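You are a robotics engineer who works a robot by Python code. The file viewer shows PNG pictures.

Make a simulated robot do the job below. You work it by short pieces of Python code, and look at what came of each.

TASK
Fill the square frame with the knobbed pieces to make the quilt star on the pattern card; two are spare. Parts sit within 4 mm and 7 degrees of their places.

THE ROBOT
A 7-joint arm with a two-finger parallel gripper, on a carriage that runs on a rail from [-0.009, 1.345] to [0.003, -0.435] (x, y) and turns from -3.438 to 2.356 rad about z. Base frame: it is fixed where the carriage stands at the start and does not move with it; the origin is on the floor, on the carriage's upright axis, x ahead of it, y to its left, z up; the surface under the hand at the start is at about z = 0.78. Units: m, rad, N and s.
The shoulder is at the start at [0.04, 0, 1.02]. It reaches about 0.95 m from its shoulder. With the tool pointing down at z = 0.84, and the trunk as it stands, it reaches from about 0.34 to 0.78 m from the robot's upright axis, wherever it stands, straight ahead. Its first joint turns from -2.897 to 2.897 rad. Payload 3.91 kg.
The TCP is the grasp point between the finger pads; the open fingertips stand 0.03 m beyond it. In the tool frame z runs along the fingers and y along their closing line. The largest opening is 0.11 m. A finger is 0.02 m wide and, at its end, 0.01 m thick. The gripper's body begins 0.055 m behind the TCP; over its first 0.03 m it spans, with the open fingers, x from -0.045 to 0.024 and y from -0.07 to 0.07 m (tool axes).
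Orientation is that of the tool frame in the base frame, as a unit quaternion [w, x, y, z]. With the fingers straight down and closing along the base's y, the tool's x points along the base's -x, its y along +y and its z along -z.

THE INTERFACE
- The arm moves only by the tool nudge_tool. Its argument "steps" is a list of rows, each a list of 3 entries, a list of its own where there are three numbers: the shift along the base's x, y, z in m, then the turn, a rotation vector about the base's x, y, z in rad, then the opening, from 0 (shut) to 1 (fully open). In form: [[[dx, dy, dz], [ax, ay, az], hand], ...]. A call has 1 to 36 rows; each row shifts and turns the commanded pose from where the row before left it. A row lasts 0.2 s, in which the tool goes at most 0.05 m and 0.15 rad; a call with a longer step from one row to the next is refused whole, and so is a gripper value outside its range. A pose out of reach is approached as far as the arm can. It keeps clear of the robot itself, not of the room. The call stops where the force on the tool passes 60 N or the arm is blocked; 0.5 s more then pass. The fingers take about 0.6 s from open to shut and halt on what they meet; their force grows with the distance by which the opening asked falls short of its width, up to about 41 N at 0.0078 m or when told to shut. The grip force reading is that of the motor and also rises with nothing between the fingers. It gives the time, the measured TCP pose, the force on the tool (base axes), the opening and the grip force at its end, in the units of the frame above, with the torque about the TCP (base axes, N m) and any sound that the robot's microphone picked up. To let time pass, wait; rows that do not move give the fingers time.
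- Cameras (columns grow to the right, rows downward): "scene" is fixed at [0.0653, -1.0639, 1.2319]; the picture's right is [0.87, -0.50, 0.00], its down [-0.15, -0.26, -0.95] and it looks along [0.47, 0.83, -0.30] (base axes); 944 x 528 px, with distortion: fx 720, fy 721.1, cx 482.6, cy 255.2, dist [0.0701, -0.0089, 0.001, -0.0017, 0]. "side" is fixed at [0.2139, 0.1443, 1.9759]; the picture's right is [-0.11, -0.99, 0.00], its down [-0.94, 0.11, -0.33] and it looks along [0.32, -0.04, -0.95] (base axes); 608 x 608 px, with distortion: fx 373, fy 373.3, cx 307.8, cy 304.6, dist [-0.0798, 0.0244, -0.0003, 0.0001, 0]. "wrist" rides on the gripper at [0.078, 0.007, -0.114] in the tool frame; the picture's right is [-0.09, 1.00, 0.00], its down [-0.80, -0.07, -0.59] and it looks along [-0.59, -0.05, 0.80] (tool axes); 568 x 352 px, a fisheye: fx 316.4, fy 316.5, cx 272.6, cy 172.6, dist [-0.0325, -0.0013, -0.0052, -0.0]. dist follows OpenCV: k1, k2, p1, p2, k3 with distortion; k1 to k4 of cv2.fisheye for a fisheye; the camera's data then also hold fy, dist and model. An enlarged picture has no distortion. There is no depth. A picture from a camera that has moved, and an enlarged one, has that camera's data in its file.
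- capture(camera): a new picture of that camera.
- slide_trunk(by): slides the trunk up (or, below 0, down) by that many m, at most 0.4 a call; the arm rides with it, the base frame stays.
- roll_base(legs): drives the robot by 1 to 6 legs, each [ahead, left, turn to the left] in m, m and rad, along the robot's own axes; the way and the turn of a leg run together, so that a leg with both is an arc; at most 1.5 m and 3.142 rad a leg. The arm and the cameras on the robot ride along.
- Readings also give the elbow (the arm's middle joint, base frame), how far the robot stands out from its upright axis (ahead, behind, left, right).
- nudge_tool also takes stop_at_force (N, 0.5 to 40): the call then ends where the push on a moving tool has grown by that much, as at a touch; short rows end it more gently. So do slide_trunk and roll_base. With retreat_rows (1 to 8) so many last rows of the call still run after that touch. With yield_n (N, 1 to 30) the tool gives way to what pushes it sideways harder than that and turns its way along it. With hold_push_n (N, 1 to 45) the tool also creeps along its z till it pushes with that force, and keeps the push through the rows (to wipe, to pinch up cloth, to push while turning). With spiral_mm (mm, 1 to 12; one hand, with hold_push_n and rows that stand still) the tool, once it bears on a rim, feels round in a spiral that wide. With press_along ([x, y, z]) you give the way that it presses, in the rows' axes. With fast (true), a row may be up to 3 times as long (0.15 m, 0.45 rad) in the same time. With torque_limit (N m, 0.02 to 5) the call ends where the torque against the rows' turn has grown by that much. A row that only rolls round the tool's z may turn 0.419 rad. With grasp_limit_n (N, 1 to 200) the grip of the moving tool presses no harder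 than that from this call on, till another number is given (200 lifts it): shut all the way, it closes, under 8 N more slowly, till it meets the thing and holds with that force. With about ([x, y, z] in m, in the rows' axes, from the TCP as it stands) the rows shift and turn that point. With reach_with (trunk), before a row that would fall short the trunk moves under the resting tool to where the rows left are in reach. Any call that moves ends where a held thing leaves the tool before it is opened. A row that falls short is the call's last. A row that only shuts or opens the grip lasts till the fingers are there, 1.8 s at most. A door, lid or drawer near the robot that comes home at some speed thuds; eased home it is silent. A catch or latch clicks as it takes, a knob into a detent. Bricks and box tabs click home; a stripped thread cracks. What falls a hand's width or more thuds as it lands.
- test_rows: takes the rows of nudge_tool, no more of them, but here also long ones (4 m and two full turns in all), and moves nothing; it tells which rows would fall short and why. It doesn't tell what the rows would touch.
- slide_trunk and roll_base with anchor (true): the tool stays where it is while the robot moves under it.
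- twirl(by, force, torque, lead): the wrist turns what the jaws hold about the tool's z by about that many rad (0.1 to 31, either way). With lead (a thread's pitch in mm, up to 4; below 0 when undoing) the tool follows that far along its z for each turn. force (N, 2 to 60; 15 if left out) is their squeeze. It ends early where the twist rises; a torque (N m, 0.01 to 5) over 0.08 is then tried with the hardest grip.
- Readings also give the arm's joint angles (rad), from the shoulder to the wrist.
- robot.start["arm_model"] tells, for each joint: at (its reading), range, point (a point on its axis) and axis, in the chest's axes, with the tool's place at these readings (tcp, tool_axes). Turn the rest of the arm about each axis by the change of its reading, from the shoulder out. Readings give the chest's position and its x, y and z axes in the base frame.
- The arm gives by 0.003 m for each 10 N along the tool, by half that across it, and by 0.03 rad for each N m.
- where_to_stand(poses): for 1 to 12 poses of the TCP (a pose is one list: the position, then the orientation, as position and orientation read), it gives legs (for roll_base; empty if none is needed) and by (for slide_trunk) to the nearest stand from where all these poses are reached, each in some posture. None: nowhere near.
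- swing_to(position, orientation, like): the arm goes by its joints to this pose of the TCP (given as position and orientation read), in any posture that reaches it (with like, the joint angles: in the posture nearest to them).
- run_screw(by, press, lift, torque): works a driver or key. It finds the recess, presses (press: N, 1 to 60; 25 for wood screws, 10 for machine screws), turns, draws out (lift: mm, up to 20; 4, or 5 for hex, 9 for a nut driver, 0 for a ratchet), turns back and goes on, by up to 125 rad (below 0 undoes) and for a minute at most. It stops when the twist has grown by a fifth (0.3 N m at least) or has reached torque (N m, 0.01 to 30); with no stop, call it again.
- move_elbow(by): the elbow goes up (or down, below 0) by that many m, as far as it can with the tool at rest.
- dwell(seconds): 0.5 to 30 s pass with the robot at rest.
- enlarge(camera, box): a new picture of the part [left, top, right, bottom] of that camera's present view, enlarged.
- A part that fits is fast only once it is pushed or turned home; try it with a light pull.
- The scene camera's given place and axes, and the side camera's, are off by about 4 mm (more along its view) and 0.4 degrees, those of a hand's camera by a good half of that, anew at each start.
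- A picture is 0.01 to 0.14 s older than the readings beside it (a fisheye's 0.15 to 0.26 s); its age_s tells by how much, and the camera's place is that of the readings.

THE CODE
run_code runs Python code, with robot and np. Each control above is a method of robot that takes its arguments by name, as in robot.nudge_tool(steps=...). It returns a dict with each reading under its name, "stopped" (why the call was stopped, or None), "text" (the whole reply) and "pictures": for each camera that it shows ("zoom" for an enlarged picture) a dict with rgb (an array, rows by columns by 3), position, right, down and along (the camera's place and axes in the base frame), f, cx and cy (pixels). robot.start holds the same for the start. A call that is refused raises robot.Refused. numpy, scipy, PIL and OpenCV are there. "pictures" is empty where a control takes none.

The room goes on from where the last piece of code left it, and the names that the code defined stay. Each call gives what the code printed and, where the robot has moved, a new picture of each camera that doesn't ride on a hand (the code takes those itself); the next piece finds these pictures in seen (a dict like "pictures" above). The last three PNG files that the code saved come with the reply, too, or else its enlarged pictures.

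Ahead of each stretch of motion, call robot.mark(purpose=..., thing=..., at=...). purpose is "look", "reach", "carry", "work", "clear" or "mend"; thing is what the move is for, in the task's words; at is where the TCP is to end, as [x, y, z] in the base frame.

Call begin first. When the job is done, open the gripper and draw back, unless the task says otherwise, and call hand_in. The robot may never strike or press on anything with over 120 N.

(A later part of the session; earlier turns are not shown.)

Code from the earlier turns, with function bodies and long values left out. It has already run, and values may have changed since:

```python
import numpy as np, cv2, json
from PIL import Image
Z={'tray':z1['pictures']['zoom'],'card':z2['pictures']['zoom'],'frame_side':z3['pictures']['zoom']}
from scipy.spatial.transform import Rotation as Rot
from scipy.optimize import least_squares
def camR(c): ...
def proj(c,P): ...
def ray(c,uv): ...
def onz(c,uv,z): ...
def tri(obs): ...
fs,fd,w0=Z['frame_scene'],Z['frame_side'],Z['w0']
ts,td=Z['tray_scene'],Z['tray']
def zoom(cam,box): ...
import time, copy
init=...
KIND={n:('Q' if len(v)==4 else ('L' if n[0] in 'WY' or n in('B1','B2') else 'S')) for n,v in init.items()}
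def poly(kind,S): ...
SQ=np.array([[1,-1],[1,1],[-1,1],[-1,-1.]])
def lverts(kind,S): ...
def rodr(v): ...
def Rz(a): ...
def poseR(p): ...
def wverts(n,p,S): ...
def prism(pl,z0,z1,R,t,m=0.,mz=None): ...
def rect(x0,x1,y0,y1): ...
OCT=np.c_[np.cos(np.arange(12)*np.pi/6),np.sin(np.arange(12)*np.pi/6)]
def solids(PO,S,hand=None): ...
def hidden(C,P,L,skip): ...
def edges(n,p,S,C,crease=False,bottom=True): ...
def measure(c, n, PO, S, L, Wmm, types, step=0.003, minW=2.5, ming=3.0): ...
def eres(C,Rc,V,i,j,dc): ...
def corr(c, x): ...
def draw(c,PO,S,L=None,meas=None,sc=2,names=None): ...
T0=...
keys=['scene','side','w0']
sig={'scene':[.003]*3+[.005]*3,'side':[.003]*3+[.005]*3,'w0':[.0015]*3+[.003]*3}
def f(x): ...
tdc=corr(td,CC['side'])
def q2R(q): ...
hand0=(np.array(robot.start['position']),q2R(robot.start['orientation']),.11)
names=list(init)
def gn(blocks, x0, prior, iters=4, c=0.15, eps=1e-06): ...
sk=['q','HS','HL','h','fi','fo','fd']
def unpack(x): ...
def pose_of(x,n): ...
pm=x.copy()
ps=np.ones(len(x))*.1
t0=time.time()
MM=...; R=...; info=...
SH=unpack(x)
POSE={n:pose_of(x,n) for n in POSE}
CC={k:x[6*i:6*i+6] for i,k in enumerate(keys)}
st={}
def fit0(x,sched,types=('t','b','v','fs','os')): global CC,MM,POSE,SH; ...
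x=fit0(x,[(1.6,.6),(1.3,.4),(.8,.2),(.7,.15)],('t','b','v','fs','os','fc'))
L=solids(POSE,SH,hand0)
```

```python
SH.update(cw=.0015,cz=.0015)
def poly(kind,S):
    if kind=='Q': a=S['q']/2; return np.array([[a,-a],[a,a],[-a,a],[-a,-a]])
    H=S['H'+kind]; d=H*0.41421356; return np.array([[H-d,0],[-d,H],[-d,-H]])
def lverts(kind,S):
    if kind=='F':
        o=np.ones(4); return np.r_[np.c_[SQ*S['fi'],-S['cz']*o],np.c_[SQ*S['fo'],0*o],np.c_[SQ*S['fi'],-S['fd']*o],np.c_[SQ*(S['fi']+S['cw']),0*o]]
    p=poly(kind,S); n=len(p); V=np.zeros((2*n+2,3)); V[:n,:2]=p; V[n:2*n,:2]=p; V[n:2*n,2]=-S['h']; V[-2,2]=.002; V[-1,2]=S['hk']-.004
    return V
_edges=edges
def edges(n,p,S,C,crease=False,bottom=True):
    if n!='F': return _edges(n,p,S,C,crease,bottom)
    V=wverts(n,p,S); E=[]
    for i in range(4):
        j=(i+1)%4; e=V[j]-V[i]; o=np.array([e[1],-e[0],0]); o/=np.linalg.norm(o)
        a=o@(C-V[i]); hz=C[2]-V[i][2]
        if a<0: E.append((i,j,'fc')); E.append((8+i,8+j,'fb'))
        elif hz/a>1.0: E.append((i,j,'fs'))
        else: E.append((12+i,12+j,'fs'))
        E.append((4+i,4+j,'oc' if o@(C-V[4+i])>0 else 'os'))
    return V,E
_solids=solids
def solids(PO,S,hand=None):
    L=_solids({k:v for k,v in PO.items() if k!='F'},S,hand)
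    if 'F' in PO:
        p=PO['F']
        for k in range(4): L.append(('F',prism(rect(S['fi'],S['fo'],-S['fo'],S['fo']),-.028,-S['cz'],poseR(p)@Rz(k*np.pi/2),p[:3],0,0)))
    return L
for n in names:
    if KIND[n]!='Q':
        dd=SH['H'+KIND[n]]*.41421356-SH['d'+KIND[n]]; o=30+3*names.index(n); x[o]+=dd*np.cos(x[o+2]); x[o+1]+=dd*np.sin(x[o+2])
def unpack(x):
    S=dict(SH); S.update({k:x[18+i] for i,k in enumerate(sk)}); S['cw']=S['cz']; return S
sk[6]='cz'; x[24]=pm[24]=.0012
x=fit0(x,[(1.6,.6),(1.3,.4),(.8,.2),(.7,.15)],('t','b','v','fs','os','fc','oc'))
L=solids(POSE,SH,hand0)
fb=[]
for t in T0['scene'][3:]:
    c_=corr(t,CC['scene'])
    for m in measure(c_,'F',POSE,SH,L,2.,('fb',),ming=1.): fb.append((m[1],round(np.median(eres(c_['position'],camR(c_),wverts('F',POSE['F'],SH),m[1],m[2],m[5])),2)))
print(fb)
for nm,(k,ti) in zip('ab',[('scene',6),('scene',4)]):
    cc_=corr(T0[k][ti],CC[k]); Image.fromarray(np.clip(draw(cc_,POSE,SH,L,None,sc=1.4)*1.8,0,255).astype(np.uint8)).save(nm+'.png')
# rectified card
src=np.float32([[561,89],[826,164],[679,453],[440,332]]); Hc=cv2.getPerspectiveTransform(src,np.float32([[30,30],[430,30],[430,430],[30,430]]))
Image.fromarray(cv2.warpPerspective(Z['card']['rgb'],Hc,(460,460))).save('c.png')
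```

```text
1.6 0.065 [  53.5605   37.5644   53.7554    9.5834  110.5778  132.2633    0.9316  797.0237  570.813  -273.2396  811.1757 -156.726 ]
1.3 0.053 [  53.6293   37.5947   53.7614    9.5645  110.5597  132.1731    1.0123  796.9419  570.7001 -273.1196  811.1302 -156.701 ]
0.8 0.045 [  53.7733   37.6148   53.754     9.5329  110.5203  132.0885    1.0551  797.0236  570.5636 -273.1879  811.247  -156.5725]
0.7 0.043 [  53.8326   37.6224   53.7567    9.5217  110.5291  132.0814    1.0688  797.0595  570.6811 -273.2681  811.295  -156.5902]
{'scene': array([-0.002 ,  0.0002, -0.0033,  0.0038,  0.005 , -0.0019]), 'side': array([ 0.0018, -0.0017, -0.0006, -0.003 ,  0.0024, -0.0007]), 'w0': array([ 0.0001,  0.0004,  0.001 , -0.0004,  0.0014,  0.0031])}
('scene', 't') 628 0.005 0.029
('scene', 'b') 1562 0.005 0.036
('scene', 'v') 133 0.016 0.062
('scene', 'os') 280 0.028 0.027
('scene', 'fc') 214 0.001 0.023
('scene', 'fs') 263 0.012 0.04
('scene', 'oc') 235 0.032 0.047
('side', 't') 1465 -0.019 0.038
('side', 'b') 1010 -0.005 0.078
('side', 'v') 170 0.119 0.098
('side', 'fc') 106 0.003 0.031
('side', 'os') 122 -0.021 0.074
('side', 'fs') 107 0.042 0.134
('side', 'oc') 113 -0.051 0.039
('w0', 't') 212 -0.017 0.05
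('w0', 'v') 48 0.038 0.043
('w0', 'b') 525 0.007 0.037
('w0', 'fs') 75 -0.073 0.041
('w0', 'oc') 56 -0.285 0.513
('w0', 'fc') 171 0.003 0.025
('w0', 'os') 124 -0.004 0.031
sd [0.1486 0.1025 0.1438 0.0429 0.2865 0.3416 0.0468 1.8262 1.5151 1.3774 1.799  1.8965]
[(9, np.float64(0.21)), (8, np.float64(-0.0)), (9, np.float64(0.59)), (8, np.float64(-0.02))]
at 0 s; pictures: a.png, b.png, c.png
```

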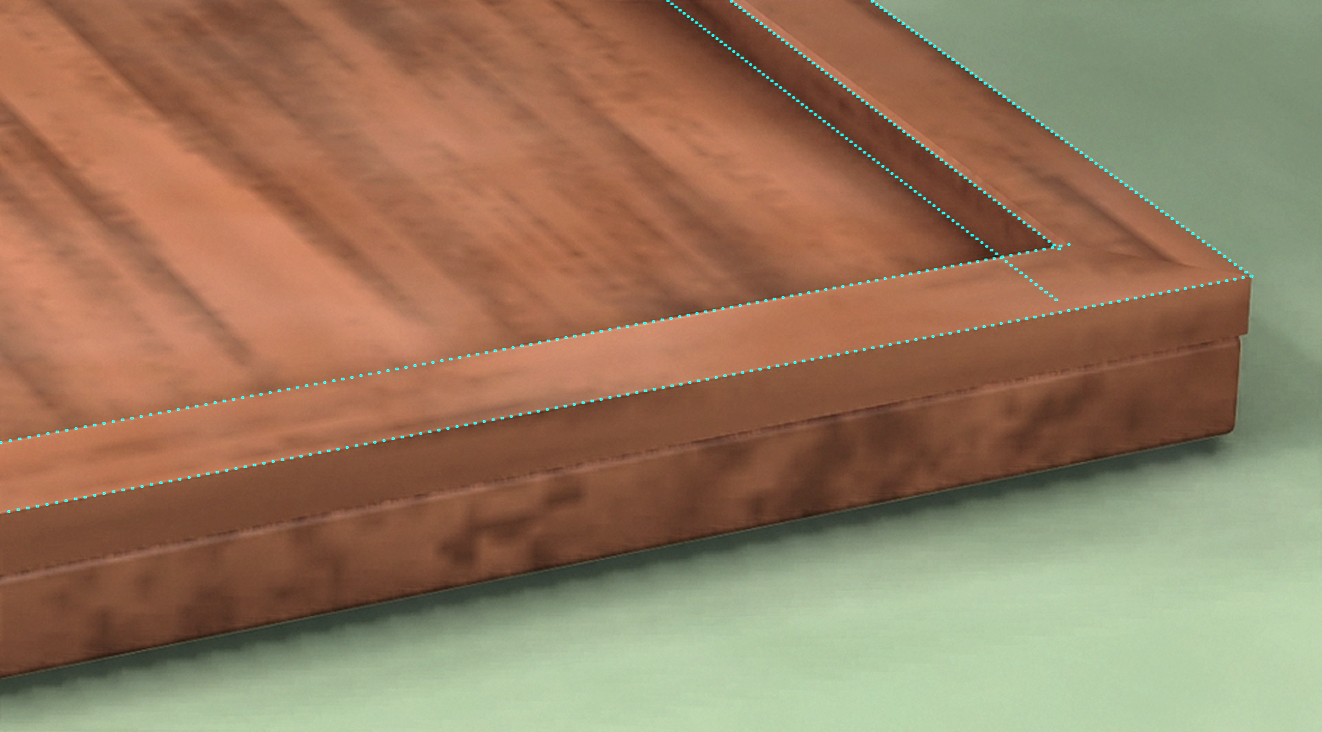

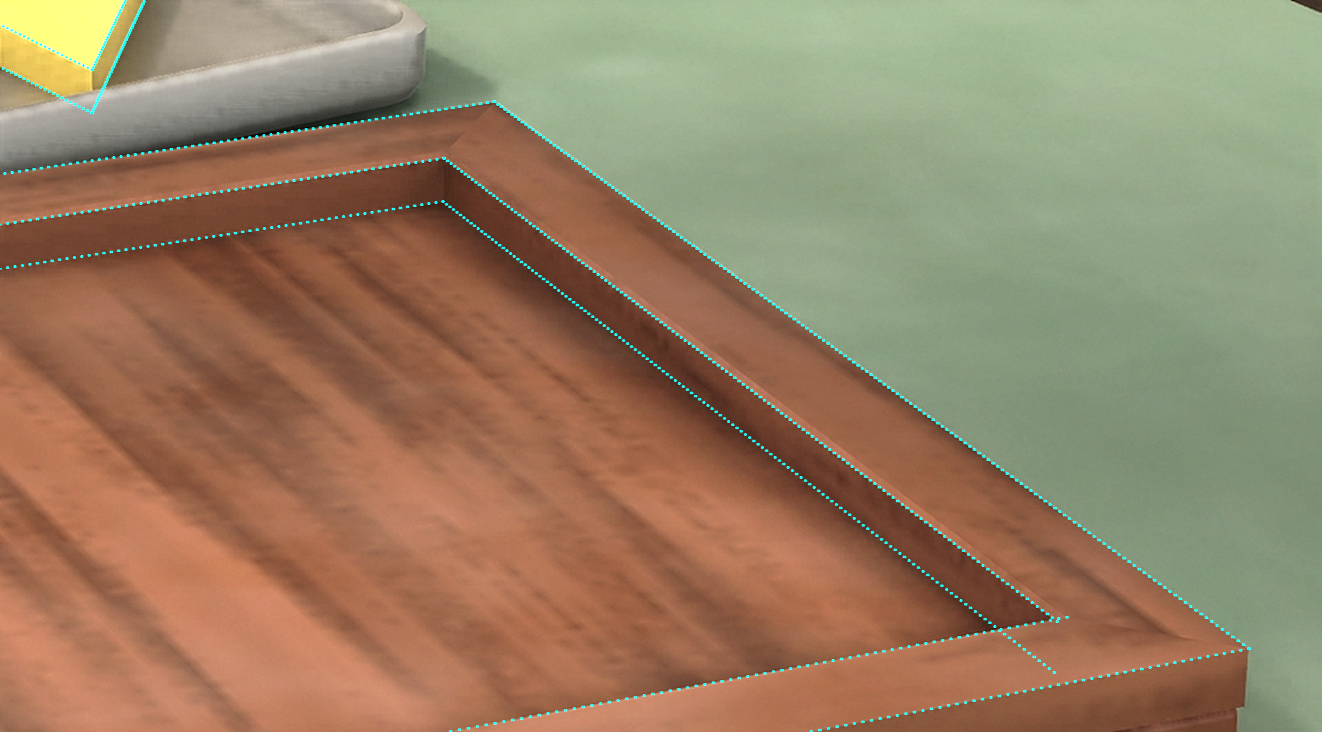

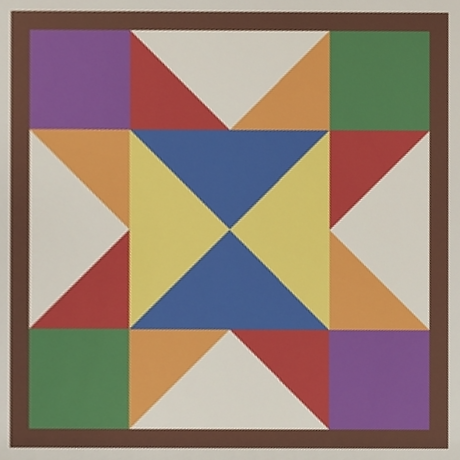

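```python
D=np.radians
SLOT={'G_FR':(1.5,-1.5,0),'P_FL':(1.5,1.5,0),'G_NL':(-1.5,1.5,0),'P_NR':(-1.5,-1.5,0)}
r1=1-np.sqrt(.5); r2=np.sqrt(2)-1
for s_,a in (('F',0),('L',90),('N',180),('R',-90)):
    for nm,(X,Y,t) in (('W',(2-r2,0,180)),('R',(1+r1,1-r1,135)),('O',(1+r1,-1+r1,-135)),('B' if s_ in 'FN' else 'Y',(1-r2,0,180))):
        v=Rz(D(a))@[X,Y,0]; SLOT[nm+'_'+s_]=(v[0],v[1],(t+a+180)%360-180)
U=.055
def slotpose(s):
    F=POSE['F']; X,Y,t=SLOT[s]; p=F[:3]+Rz(F[3])@[X*U,Y*U,-SH['fd']+SH['h']]; return np.r_[p,F[3]+D(t),0,0]
R0=np.diag([-1.,1,-1])
CMD=dict(p=np.array([.3900,-.2427,1.0690]),yaw=0.,hand=1.)
LAST=robot.start; LOG=[]
def yaw_of(R): M=R@R0.T; return np.arctan2(M[1,0]-M[0,1],M[0,0]+M[1,1])
def run(pts,**kw):
    # pts: list of (p,yaw,hand) absolute
    global LAST
    rows=[];p=CMD['p'];y=CMD['yaw']
    for q,a,h in pts:
        rows.append([[float(v) for v in q-p],[0.,0.,float(a-y)],float(h)]); p=q;y=a
    r=robot.nudge_tool(steps=rows,**kw); LAST=r
    CMD.update(p=np.array(p),yaw=y,hand=pts[-1][2]); R=q2R(r['orientation'])
    LOG.append((dict(CMD),{k:v for k,v in r.items() if k!='pictures'}))
    print(f"t={r['time']} rows={len(rows)} read-cmd mm",np.round((np.array(r['position'])-p)*1000,1),'rot mrad',np.round(1000*Rot.from_matrix(R@(Rz(y)@R0).T).as_rotvec(),1),'F',r['force'],'open',r['opening'],r['gripper_force'],'stopped:',r['stopped'])
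    return r
def trap(N,ramp):
    t=np.arange(N)+.5; v=np.minimum(1,np.minimum(t,N-t)/ramp); return np.cumsum(v)/v.sum(),v.max()/v.sum()
def path(p1,yaw1,hand1,up=(),down=(),hump=.02):
    p0=CMD['p'].copy(); y0=CMD['yaw']; h0=CMD['hand']; pts=[]
    for d in up: p0=p0+[0,0,d]; pts.append((p0,y0,h0))
    pe=np.array(p1)+[0,0,sum(down)]
    for N in range(4,34):
        s,_=trap(N,2.5); sy,vy=trap(N,1.5); t=np.arange(1,N+1)/N
        P=p0+s[:,None]*(pe-p0); k=np.minimum(t,1-t)*N; P[:,2]+=hump*np.sin(np.minimum(k/2.5,1)*np.pi/2)
        if np.linalg.norm(np.diff(np.r_[[p0],P],axis=0),axis=1).max()<.0495 and abs(yaw1-y0)*vy<.148: break
    for i in range(N): pts.append((P[i],y0+sy[i]*(yaw1-y0),h0+(hand1-h0)*min(1,(i+1)/(N*.7))))
    for d in down: pe=pe-[0,0,d]; pts.append((pe,yaw1,hand1))
    return pts
OPEN=.29
tgt=POSE['G2'][:3]+[0,0,.030+.018+.012]
robot.mark(purpose='reach',thing='green square piece',at=[float(v) for v in POSE['G2'][:3]+[0,0,.033]])
r=run(path(tgt,D(-18.3),OPEN,down=(.016,.012,.005),hump=.02))
print(r['text'])
def wtiles():
    return [zoom('wrist',b) for b in [(40,0,240,200),(175,25,365,215),(310,0,510,200)]]
def hand_now():
    return (np.array(LAST['position']),q2R(LAST['orientation']),LAST['opening'])
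WV=[]
def snap(tag):
    v=dict(tag=tag,tiles=wtiles(),hand=hand_now(),cmd=dict(CMD),full=robot.capture(camera='wrist')['pictures']['wrist']); WV.append(v); return v
v=snap('hover G2')
print({k:a for k,a in v['full'].items() if k!='rgb'})
L=solids(POSE,SH,v['hand'])
Image.fromarray(draw(v['full'],POSE,SH,L,None,2)).save('a.png')
Image.fromarray(draw(v['tiles'][1],POSE,SH,L,None,1.6)).save('b.png')
```

```text
t=3.0 rows=13 read-cmd mm [ 0.4 -0.1  0.1] rot mrad [-3.6  2.6  1.9] F [-0.1, -0.4, 0.1] open 0.0323 0.2 stopped: None
time: 3.0
position: [0.3954, 0.062, 0.8572]
orientation: [-0.001, 0.158, 0.987, -0.002]
force: [-0.1, -0.4, 0.1]
ft_torque: [-0.03, 0.03, -0.04]
opening: 0.0323
gripper_force: 0.2
joint angles: [-0.349, 0.349, -0.19, 2.327, 0.134, 0.476, 0.367]
elbow: [0.1971, 0.0479, 1.3657]
joints allow a turn about the tool's z of: [3.665, -4.538]
trunk travel left (down, up): [-0.465, 0.125]
robot x, y, heading: [-0.0005, -0.0015, 0.003]
stands out: [0.443, 0.209, 1.556, 0.646]
chest position: [0.0001, 0.0001, 1.0209]
chest axes: [[1.0, 0.0, -0.0001], [0.0, 1.0, 0.0], [0.0001, 0.0, 1.0]]
{'position': array([0.3225, 0.093 , 0.9709]), 'right': array([ 0.3946,  0.9189, -0.0029]), 'down': array([ 0.7386, -0.3153,  0.5959]), 'along': array([ 0.5466, -0.2373, -0.8031]), 'f': 316.4, 'cx': 272.6, 'cy': 172.6, 'fy': 316.5, 'dist': array([-0.0325, -0.0013, -0.0052, -0.    ]), 'model': 'fisheye', 'age_s': 0.195}
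at 3 s; pictures: scene, side, a.png, b.png
```

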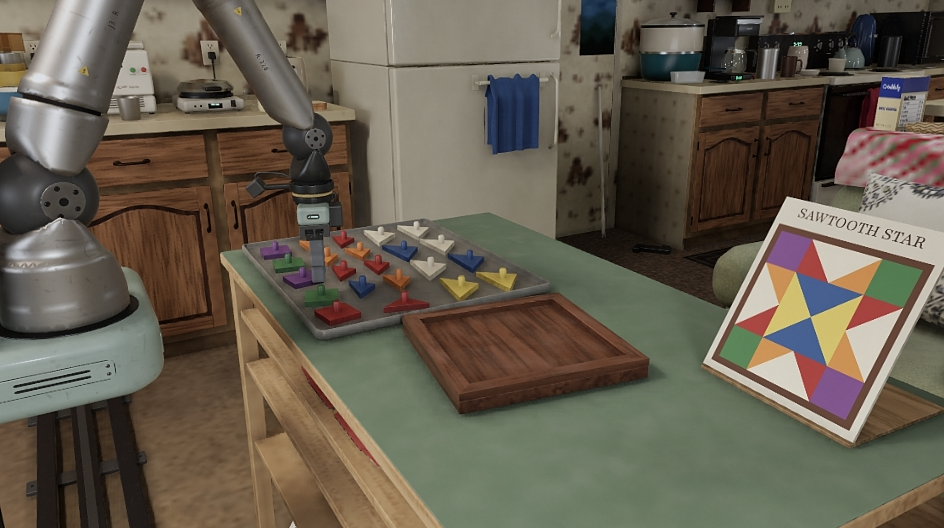

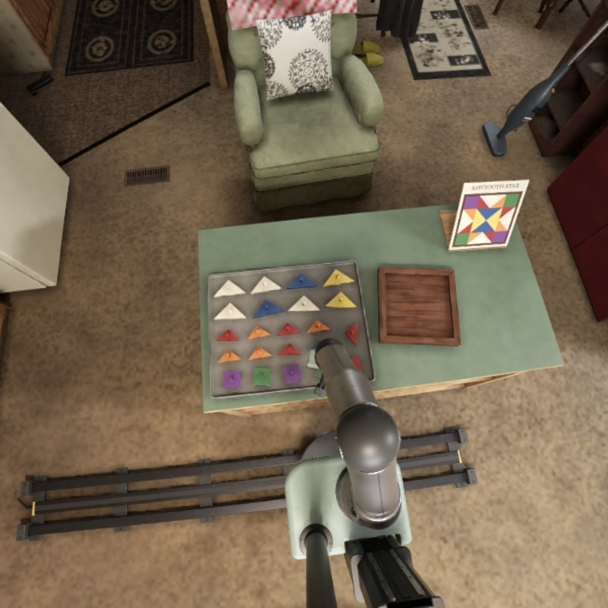

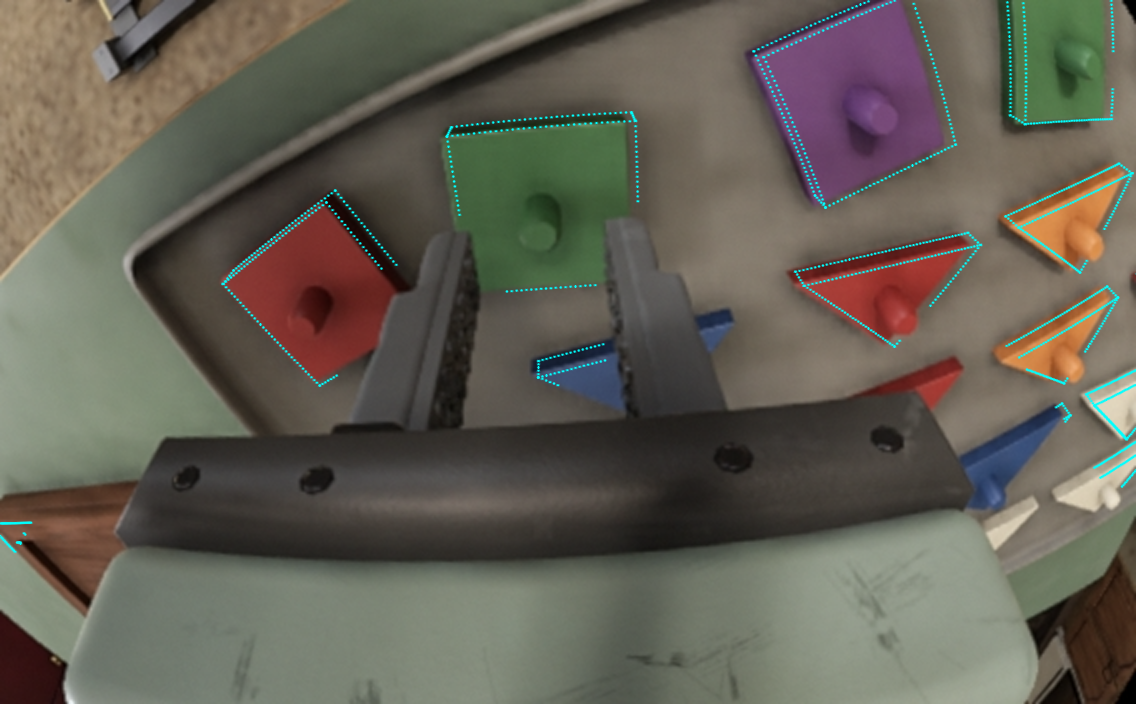

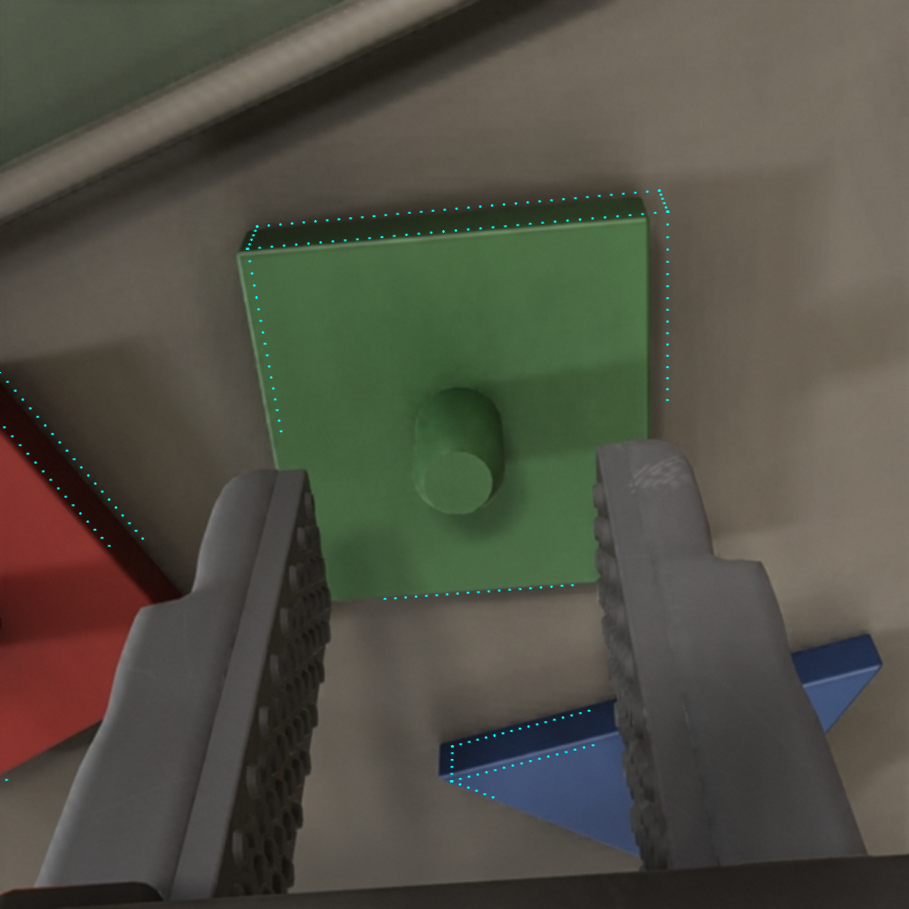

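```python
def localize(tiles,hand,static,free={},x0=None,sig=(.003,.01),sched=((4,1.5),(2,.6),(1,.25),(.6,.12)),types=('t','b','v','fs','os','fc'),tys={},verbose=True):
    # free: name -> (pose0, sigma6); returns camera correction, poses
    fn_=list(free); x=np.r_[np.zeros(6) if x0 is None else x0,np.concatenate([free[n][0] for n in fn_]+[np.zeros(0)])]
    pm=x.copy(); ps=np.r_[[sig[0]]*3,[sig[1]]*3,np.concatenate([free[n][1] for n in fn_]+[np.zeros(0)])]
    C0=tiles[0]['position']; Rc0=camR(tiles[0])
    for W,cc in sched:
        PO=dict(POSE); PO.update({n:x[6+6*i:12+6*i] for i,n in enumerate(fn_)}); L=solids(PO,SH,hand); blocks=[];info=[];MM=[[] for t in tiles]
        ct=[corr(t,x[:6]) for t in tiles]
        for n in list(static)+fn_:
            ms=[]
            for ti,t in enumerate(ct):
                m=measure(t,n,PO,SH,L,W,tys.get(n,types),step=.002); ms+=m; MM[ti]+=m
            if not ms: continue
            o=6+6*fn_.index(n) if n in fn_ else None
            def fn(x,ms=ms,n=n,o=o,V0=wverts(n,PO[n],SH)):
                V=V0 if o is None else wverts(n,x[o:o+6],SH); C=C0+x[:3]; R=Rc0@rodr(x[3:6]).T
                return np.concatenate([eres(C,R,V,m[1],m[2],m[5]) for m in ms])
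            blocks.append((list(range(6))+([] if o is None else list(range(o,o+6))),fn,max(.3,2*cc))); info.append((n,ms))
        x,cov,R=gn(blocks,x,(pm,ps),4,cc)
    res={}
    for (n,ms),r in zip(info,R):
        o=0
        for m in ms: res.setdefault((n,m[1],m[3]),[]).extend(r[o:o+len(m[4])]); o+=len(m[4])
    ra=np.concatenate(R); sd=np.sqrt(np.diag(cov))
    if verbose: print(' cam corr',np.round(x[:6]*1000,1),'sd',np.round(sd[:6]*1000,2),'n',len(ra),'med',round(np.median(abs(ra)),3),'inl',round(np.mean(abs(ra)<.2),2))
    PO=dict(POSE); PO.update({n:x[6+6*i:12+6*i].copy() for i,n in enumerate(fn_)})
    return dict(x=x[:6],C=C0+x[:3],R=Rc0@rodr(x[3:6]).T,PO=PO,MM=MM,res=res,sd=sd,med=np.median(abs(ra)),inl=np.mean(abs(ra)<.2),hand=hand,tiles=tiles)
def show(o,ti,fn,sc=1.6,meas=True):
    Image.fromarray(draw(corr(o['tiles'][ti],o['x']),o['PO'],SH,solids(o['PO'],SH,o['hand']),o['MM'][ti] if meas else None,sc)).save(fn)
def resrep(o,thr=0.):
    print(' '.join(f"{k[0]}{k[2]}{k[1]}:{np.median(v):.2f}({len(v)})" for k,v in o['res'].items() if abs(np.median(v))>=thr and len(v)>3))
o=localize(v['tiles'],v['hand'],names); v['loc']=o; resrep(o)
for vv in (dict(full=w0,hand=hand0),v):
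    t,R,_=vv['hand']; print('given hand-eye',R.T@(vv['full']['position']-t),(camR(vv['full'])@R).ravel())
def boxaround(cam,P,w,h):
    u=proj(corr(robot.start['pictures'][cam],CC[cam]),P)[0]; return [u[0]-w/2,u[1]-h/2,u[0]+w/2,u[1]+h/2]
sc_=corr(zoom('scene',boxaround('scene',CMD['p']-[0,0,.03],157,88)),CC['scene'])
def drawfing(c,t,R,op,sc=1.6):
    im=cv2.resize(c['rgb'],None,fx=sc,fy=sc,interpolation=cv2.INTER_CUBIC)
    for s in (1,-1):
        P=[]
        for xx in (-.01,.01):
            for yy in (op/2,op/2+.01): P+=[[xx,s*yy,zz] for zz in np.arange(-.02,.0301,.001)]
            P+=[[xx,s*(op/2+a),.03] for a in np.arange(0,.01,.001)]
        for yy in (op/2,op/2+.01): P+=[[a,s*yy,.03] for a in np.arange(-.01,.01,.001)]
        for u in (proj(c,np.array(P)@R.T+t)+.5)*sc-.5: cv2.circle(im,(int(u[0]*16),int(u[1]*16)),10,(0,255,255) if s>0 else (255,255,0),-1,cv2.LINE_AA,4)
    return im
Image.fromarray(drawfing(sc_,*v['hand'])).save('a.png')
Image.fromarray(drawfing(v['tiles'][1],*v['hand'])).save('b.png')
show(o,1,'c.png')
```

```text
cam corr [0.2 2.3 3.2 1.  4.3 2.4] sd [0.14 0.15 0.09 0.58 0.74 0.35] n 465 med 0.044 inl 0.98
B2b4:-0.08(5) O1b4:0.03(25) O1t2:0.06(22) O4b4:0.01(18) O4t2:-0.07(23) R4t0:0.08(15) R4b4:0.04(34) R4t2:-0.00(23) Bsb4:0.02(11) Bsv1:0.01(4) G1t0:0.02(8) G1b7:0.01(23) P2t0:0.05(23) P2t1:-0.06(23) P2b6:-0.05(23) P2b7:-0.05(23) G2b6:0.00(23) G2t3:-0.02(22) G2v7:0.28(4) G2t0:-0.06(14) G2t1:-0.00(22) G2v2:-0.12(4) Rsb5:-0.04(27) Rst3:-0.01(23)
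given hand-eye [ 0.0795  0.0072 -0.114 ] [-0.0889  0.996  -0.0029 -0.801  -0.0732 -0.5941 -0.592  -0.0505  0.8044]
given hand-eye [ 0.0791  0.0062 -0.1136] [-0.088   0.9961 -0.0015 -0.7993 -0.0715 -0.5967 -0.5944 -0.0514  0.8025]
at 3 s; pictures: a.png, b.png, c.png
```

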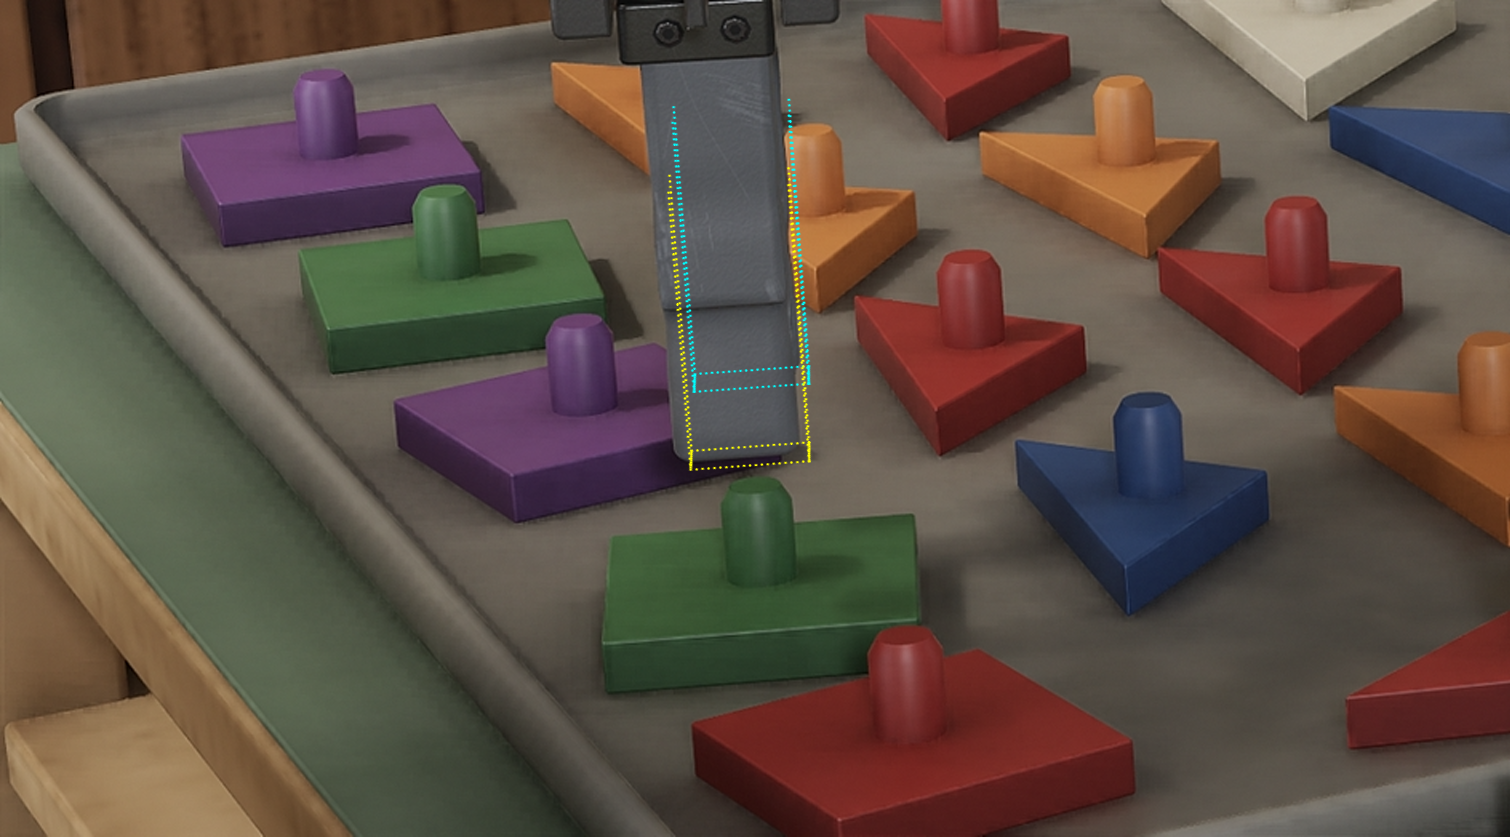

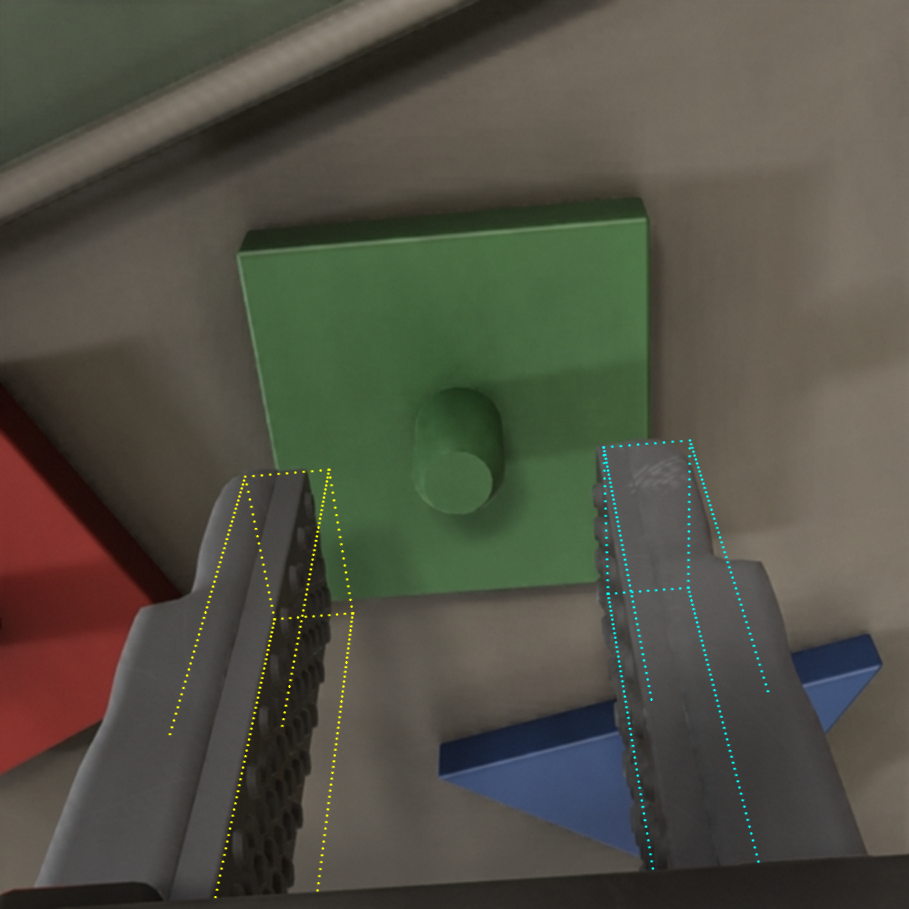

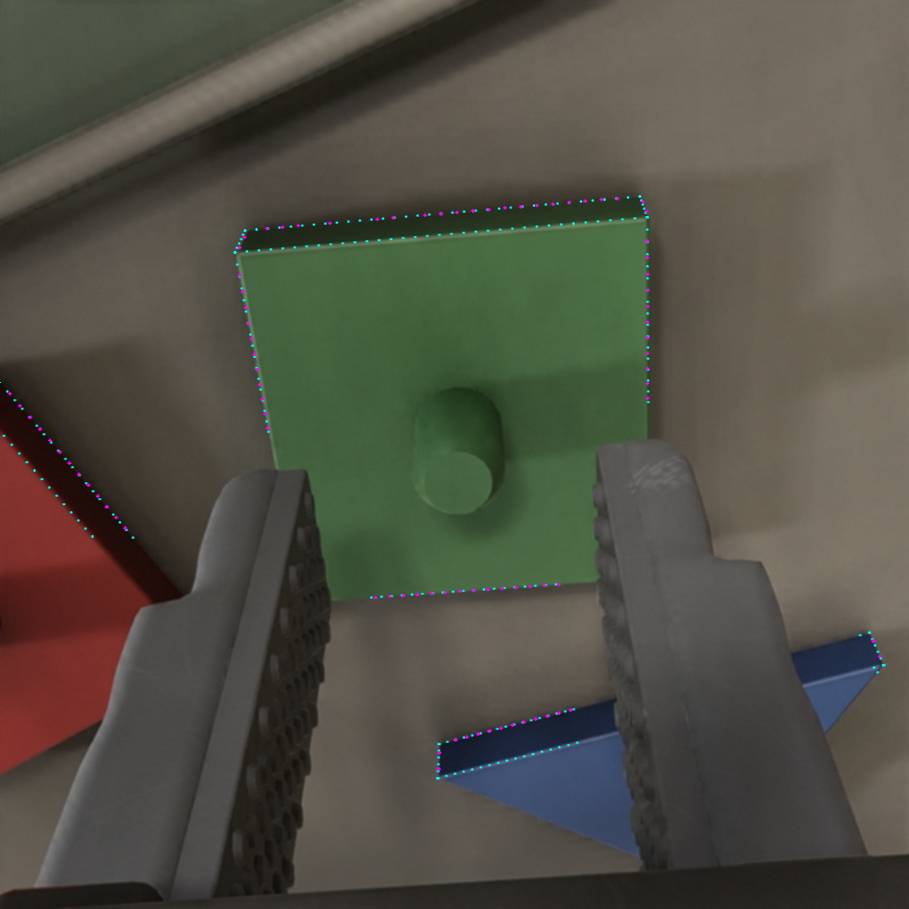

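```python
Rt=Rz(CMD['yaw'])@R0; op=v['hand'][2]; wc=corr(v['tiles'][1],o['x'])
cv_=lambda u,s=1.6:(np.array(u)+.5)/s-.5
obs=[(wc,cv_((452.5,457.5)),[.0098,0,.0298]),(sc_,cv_((738,457)),[0,-(op/2+.009),.03])]
def f(t): return np.concatenate([np.cross(t+Rt@np.array(p)-c['position'],ray(c,u)[0]) for c,u,p in obs])*1000
s=least_squares(f,CMD['p']); tcp=s.x; print('tcp in map - cmd',(tcp-CMD['p'])*1000,s.fun)
print('cam in tool',Rt.T@(o['C']-tcp)); print(o['R']@Rt)
w0c=corr(w0,CC['w0']); print(camR(w0c)@R0)
HE_R=o['R']@Rt; HE_t=Rt.T@(o['C']-tcp)
print('start tcp in map',w0c['position']-(camR(w0c).T@HE_R)@HE_t, Rot.from_matrix(camR(w0c).T@HE_R@R0.T).as_rotvec())
print('knob - tcp',(POSE['G2'][:3]-tcp)*1000)
AM=robot.start['arm_model']
def fk(r):
    q=np.array(r['joint angles'])-AM['at']; R=np.eye(3); t=np.zeros(3)
    for a,p,d in zip(AM['axis'],AM['point'],q):
        Rj=rodr(np.array(a)/np.linalg.norm(a)*d); t=t+R@(p-Rj@p); R=R@Rj
    return R@AM['tcp']+t+r['chest position'],R@np.array(AM['tool_axes']).T
t_,R_=fk(LAST); print((t_-CMD['p'])*1000,Rot.from_matrix(R_@Rt.T).as_rotvec())
```

```text
tcp in map - cmd [-0.8364  0.8797  1.493 ] [-0.0855 -0.468   0.0575 -0.1613  0.1949  0.407 ]
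cam in tool [ 0.078   0.0082 -0.1155]
[[-0.0837  0.9965  0.0037]
 [-0.803  -0.0653 -0.5924]
 [-0.59   -0.0526  0.8057]]
[[-0.0858  0.9963 -0.0003]
 [-0.8021 -0.0693 -0.5932]
 [-0.591  -0.0506  0.8051]]
start tcp in map [ 0.3891 -0.2429  1.0682] [ 0.004  -0.0013 -0.0021]
knob - tcp [  0.8364  -0.8797 -61.493 ]
[-0.1211  0.9725  0.2431] [-0.0034  0.0003  0.0032]
at 3 s; pictures: none, as the robot has not moved
```

```python
HE_R=camR(w0c)@R0; Rt=o['R'].T@HE_R
s=least_squares(f,CMD['p']); tcp=s.x; HE_t=Rt.T@(o['C']-tcp); print(HE_t,s.fun)
def toolpose(o):
    R=o['R'].T@HE_R; return o['C']-R@HE_t,R
GP=np.array([0,0,.033])   # piece origin in the tool frame when held
t,R=toolpose(o); d=POSE['G2'][:3]-(t+R@GP); print(d*1000)
p0=CMD['p'].copy(); y=CMD['yaw']
pts=[(p0+d*[.6,.6,.35],y,OPEN),(p0+d*[1,1,.8],y,OPEN),(p0+d,y,OPEN)]
r=run(pts)
v=snap('at G2'); o=localize(v['tiles'],v['hand'],names); v['loc']=o
t,R=toolpose(o); print('tcp-cmd',(t-CMD['p'])*1000,'piece in tool',R.T@(POSE['G2'][:3]-t)*1000,Rot.from_matrix(R@(Rz(y)@R0).T).as_rotvec()*1000)
sc_=corr(zoom('scene',boxaround('scene',CMD['p']-[0,0,.03],157,88)),CC['scene'])
Image.fromarray(drawfing(sc_,t,R,LAST['opening'],1.2)).save('a.png')
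e=R.T@(POSE['G2'][:3]-t)-GP
if abs(e).max()<.002 and abs(r['force'][2])<3:
    r=run([(CMD['p'],y,0.)],grasp_limit_n=20)
    v2=snap('grip G2'); o2=localize(v2['tiles'],v2['hand'],[n for n in names if n!='G2'],{'G2':(POSE['G2'].copy(),np.array([.003,.003,.0003,.1,.003,.003]))}); v2['loc']=o2
    t,R=toolpose(o2); print('moved',(o2['PO']['G2']-POSE['G2'])*1000,'piece in tool',R.T@(o2['PO']['G2'][:3]-t)*1000); resrep(o2,.1)
    show(o2,1,'b.png')
```

```text
[ 0.0782  0.0078 -0.1155] [-0.0932 -0.5101  0.0626 -0.1758  0.2124  0.4437]
[  0.8546  -0.8829 -28.4101]
t=4.0 rows=3 read-cmd mm [-0.9  0.7  0.8] rot mrad [-4.   0.6  1.9] F [0.5, -0.5, 0.1] open 0.0323 0.0 stopped: None
 cam corr [0.6 1.3 0.3 2.3 2.  1.9] sd [0.18 0.19 0.13 0.86 1.23 0.56] n 284 med 0.037 inl 0.96
tcp-cmd [-0.4179  0.4941 -0.6238] piece in tool [ 0.5096  0.3346 30.9656] [-2.85    1.8441  1.7993]
at 4 s; pictures: scene, side, a.png
```

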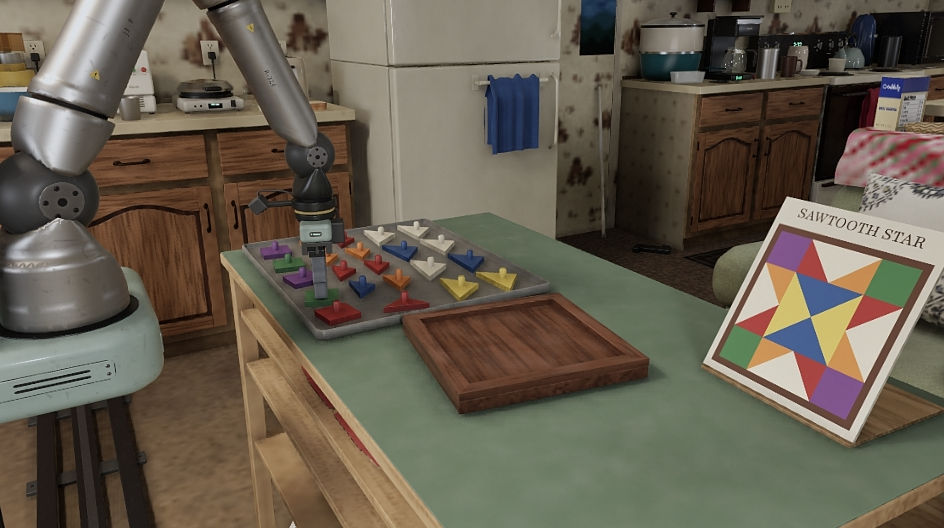

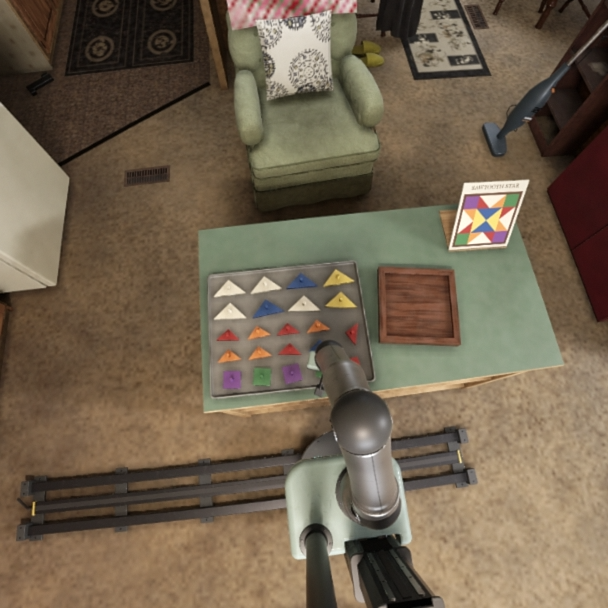

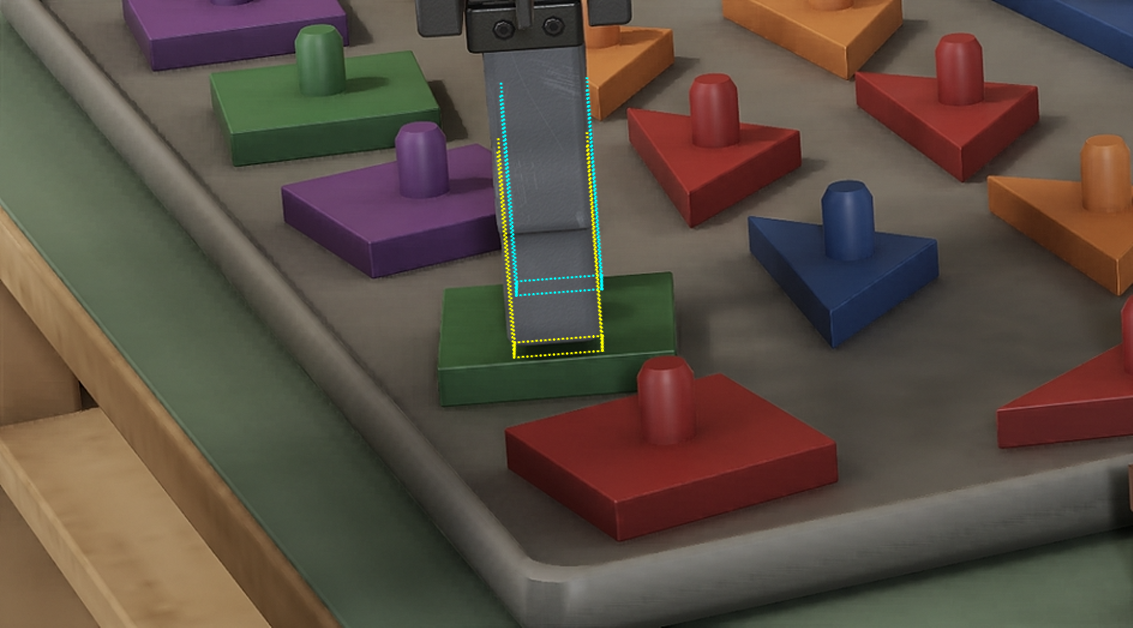

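```python
vo=v;oo=o
v=snap('at G2 b'); o=localize(v['tiles'],v['hand'],names); v['loc']=o; resrep(o); print(o['C'],oo['C'],v['full']['position'],vo['full']['position'])
for vv in WV:
    print(vv['tag'],[(t['f'],t['cx'],t['cy'],t['age_s'],t['position']) for t in vv['tiles']])
    for t in vv['tiles']+[vv['full']]: localize([t],vv['hand'],names)
show(o,0,'a.png',1.3);show(o,1,'b.png',1.3);show(o,2,'c.png',1.3)
print(robot.capture(camera='wrist')['text'])
```

```text
cam corr [0.6 1.3 0.3 2.4 2.  1.9] sd [0.18 0.19 0.13 0.86 1.22 0.56] n 285 med 0.041 inl 0.96
O1b4:0.02(11) O1t2:0.06(4) O4b4:0.00(6) O4t2:-0.09(4) R4t0:0.09(12) R4b4:0.02(34) R4t2:0.04(7) P2t0:0.04(23) P2t1:-0.06(23) P2b6:-0.02(23) P2b7:-0.05(23) G2b6:-0.01(27) G2t3:0.03(12) G2v7:0.28(4) G2t0:-0.04(14) G2t1:0.04(12) G2v2:-0.12(4) Rsb5:-0.03(14) Rst3:-0.01(14)
[0.3239 0.0939 0.9436] [0.3239 0.0939 0.9436] [0.3233 0.0926 0.9433] [0.3233 0.0926 0.9433]
hover G2 [(560.5, 625.9, 485.3, 0.195, array([0.3225, 0.093 , 0.9709])), (835.8, 292.2, 446.4, 0.195, array([0.3225, 0.093 , 0.9709])), (546.3, -65.4, 483.5, 0.195, array([0.3225, 0.093 , 0.9709]))]
 cam corr [ 0.2  3.   3.7  0.3  7.1 -3.9] sd [1.21 1.12 1.55 7.6  5.56 3.07] n 80 med 0.101 inl 0.81
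 cam corr [ 0.2  2.5  3.1 -0.3  4.4  2.2] sd [0.53 0.75 0.55 3.93 3.01 2.01] n 87 med 0.023 inl 0.98
 cam corr [0.2 2.3 3.1 1.1 4.1 2.5] sd [0.19 0.28 0.2  1.32 0.89 0.53] n 317 med 0.045 inl 0.99
 cam corr [0.5 2.5 3.2 0.7 3.3 2.8] sd [0.1  0.14 0.07 0.5  0.45 0.25] n 574 med 0.064 inl 0.85
at G2 [(560.5, 625.9, 485.3, 0.173, array([0.3233, 0.0926, 0.9433])), (835.8, 292.2, 446.4, 0.173, array([0.3233, 0.0926, 0.9433])), (546.3, -65.4, 483.5, 0.173, array([0.3233, 0.0926, 0.9433]))]
 cam corr [-0.2  1.5  0.6  2.6  3.  -2.7] sd [1.29 0.88 1.63 7.84 7.11 4.23] n 58 med 0.074 inl 0.81
 cam corr [-3.1  2.7  2.1 -1.9  3.5  1. ] sd [1.37 1.34 1.03 7.85 8.6  4.62] n 44 med 0.017 inl 0.77
 cam corr [ 1.1 -1.6  2.6  8.2 11.8  6.5] sd [0.52 1.05 0.93 3.46 3.95 1.91] n 139 med 0.058 inl 0.73
 cam corr [0.7 1.4 0.3 2.3 0.9 2.4] sd [0.12 0.18 0.09 0.72 0.75 0.33] n 396 med 0.051 inl 0.9
at G2 b [(560.5, 625.9, 485.3, 0.173, array([0.3233, 0.0926, 0.9433])), (835.8, 292.2, 446.4, 0.173, array([0.3233, 0.0926, 0.9433])), (546.3, -65.4, 483.5, 0.173, array([0.3233, 0.0926, 0.9433]))]
 cam corr [-0.1  1.5  0.7  2.9  3.2 -3.6] sd [1.28 0.88 1.63 7.83 7.13 4.13] n 58 med 0.093 inl 0.79
 cam corr [-3.   2.7  2.1 -1.9  3.5  1. ] sd [1.36 1.34 1.03 7.85 8.6  4.62] n 44 med 0.016 inl 0.77
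 cam corr [ 1.1 -1.6  2.6  8.1 11.7  6.5] sd [0.52 1.05 0.92 3.46 3.95 1.92] n 139 med 0.062 inl 0.75
 cam corr [0.7 1.4 0.3 2.3 0.9 2.5] sd [0.12 0.18 0.09 0.73 0.76 0.34] n 396 med 0.053 inl 0.89
taken
at 4 s; pictures: a.png, b.png, c.png
```

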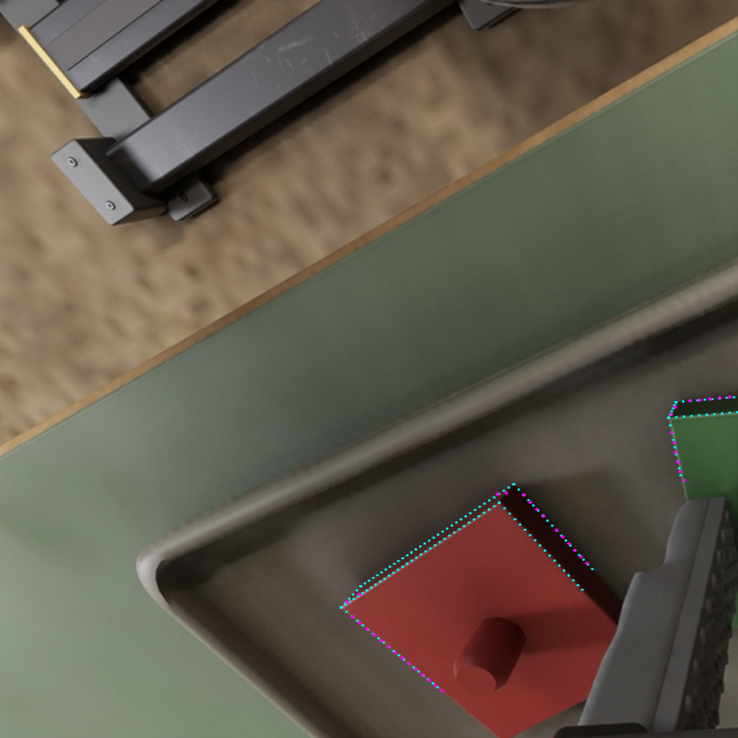

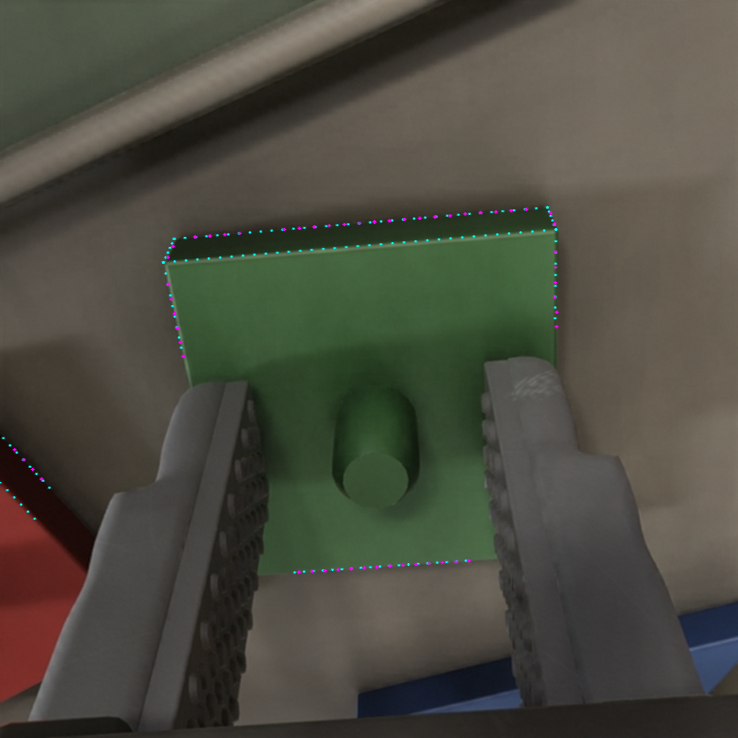

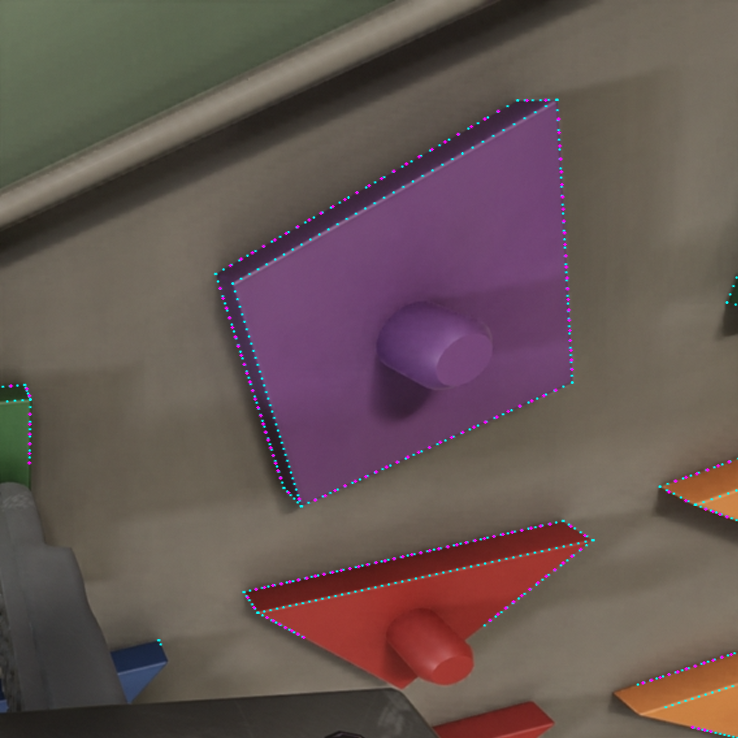

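```python
sc_open=sc_
r=run([(CMD['p'],CMD['yaw'],0.)],grasp_limit_n=20)
def wtiles():
    return [zoom('wrist',b) for b in [(30,30,240,240),(175,25,365,215),(310,10,520,220)]]
v2=snap('grip G2'); o2=localize(v2['tiles']+[v2['full']],v2['hand'],[n for n in names if n!='G2'],{'G2':(POSE['G2'].copy(),np.array([.003,.003,.0003,.1,.003,.003]))}); v2['loc']=o2
t,R=toolpose(o2); print(o2['C'],'moved',(o2['PO']['G2']-POSE['G2'])*1000,'piece in tool',R.T@(o2['PO']['G2'][:3]-t)*1000); resrep(o2,.1)
show(o2,1,'b.png')
sc_=corr(zoom('scene',boxaround('scene',CMD['p']-[0,0,.03],157,88)),CC['scene'])
Image.fromarray(drawfing(sc_,t,R,LAST['opening'],1.6)).save('a.png')
```

```text
t=5.5 rows=1 read-cmd mm [-0.8  0.8  0.9] rot mrad [-2.   0.3  1.9] F [0.1, 0.6, -0.2] open 0.0114 19.1 stopped: None
 cam corr [0.2 1.  0.7 3.7 0.6 1.9] sd [0.11 0.16 0.07 0.63 0.68 0.33] n 759 med 0.106 inl 0.72
[0.3236 0.0937 0.9441] moved [ 2.8831 -1.5365 -0.0274 -0.8765  0.0288 -0.106 ] piece in tool [-2.7042 -0.2823 31.5811]
W1b4:0.11(8) G1t0:0.20(16) P2t0:0.12(46) P2v4:0.47(4) P2t1:-0.10(46) Rsb6:0.68(25) Rsv7:0.14(4) G2v7:-1.15(4) G2v2:-0.40(5)
at 6 s; pictures: scene, side, b.png, a.png
```

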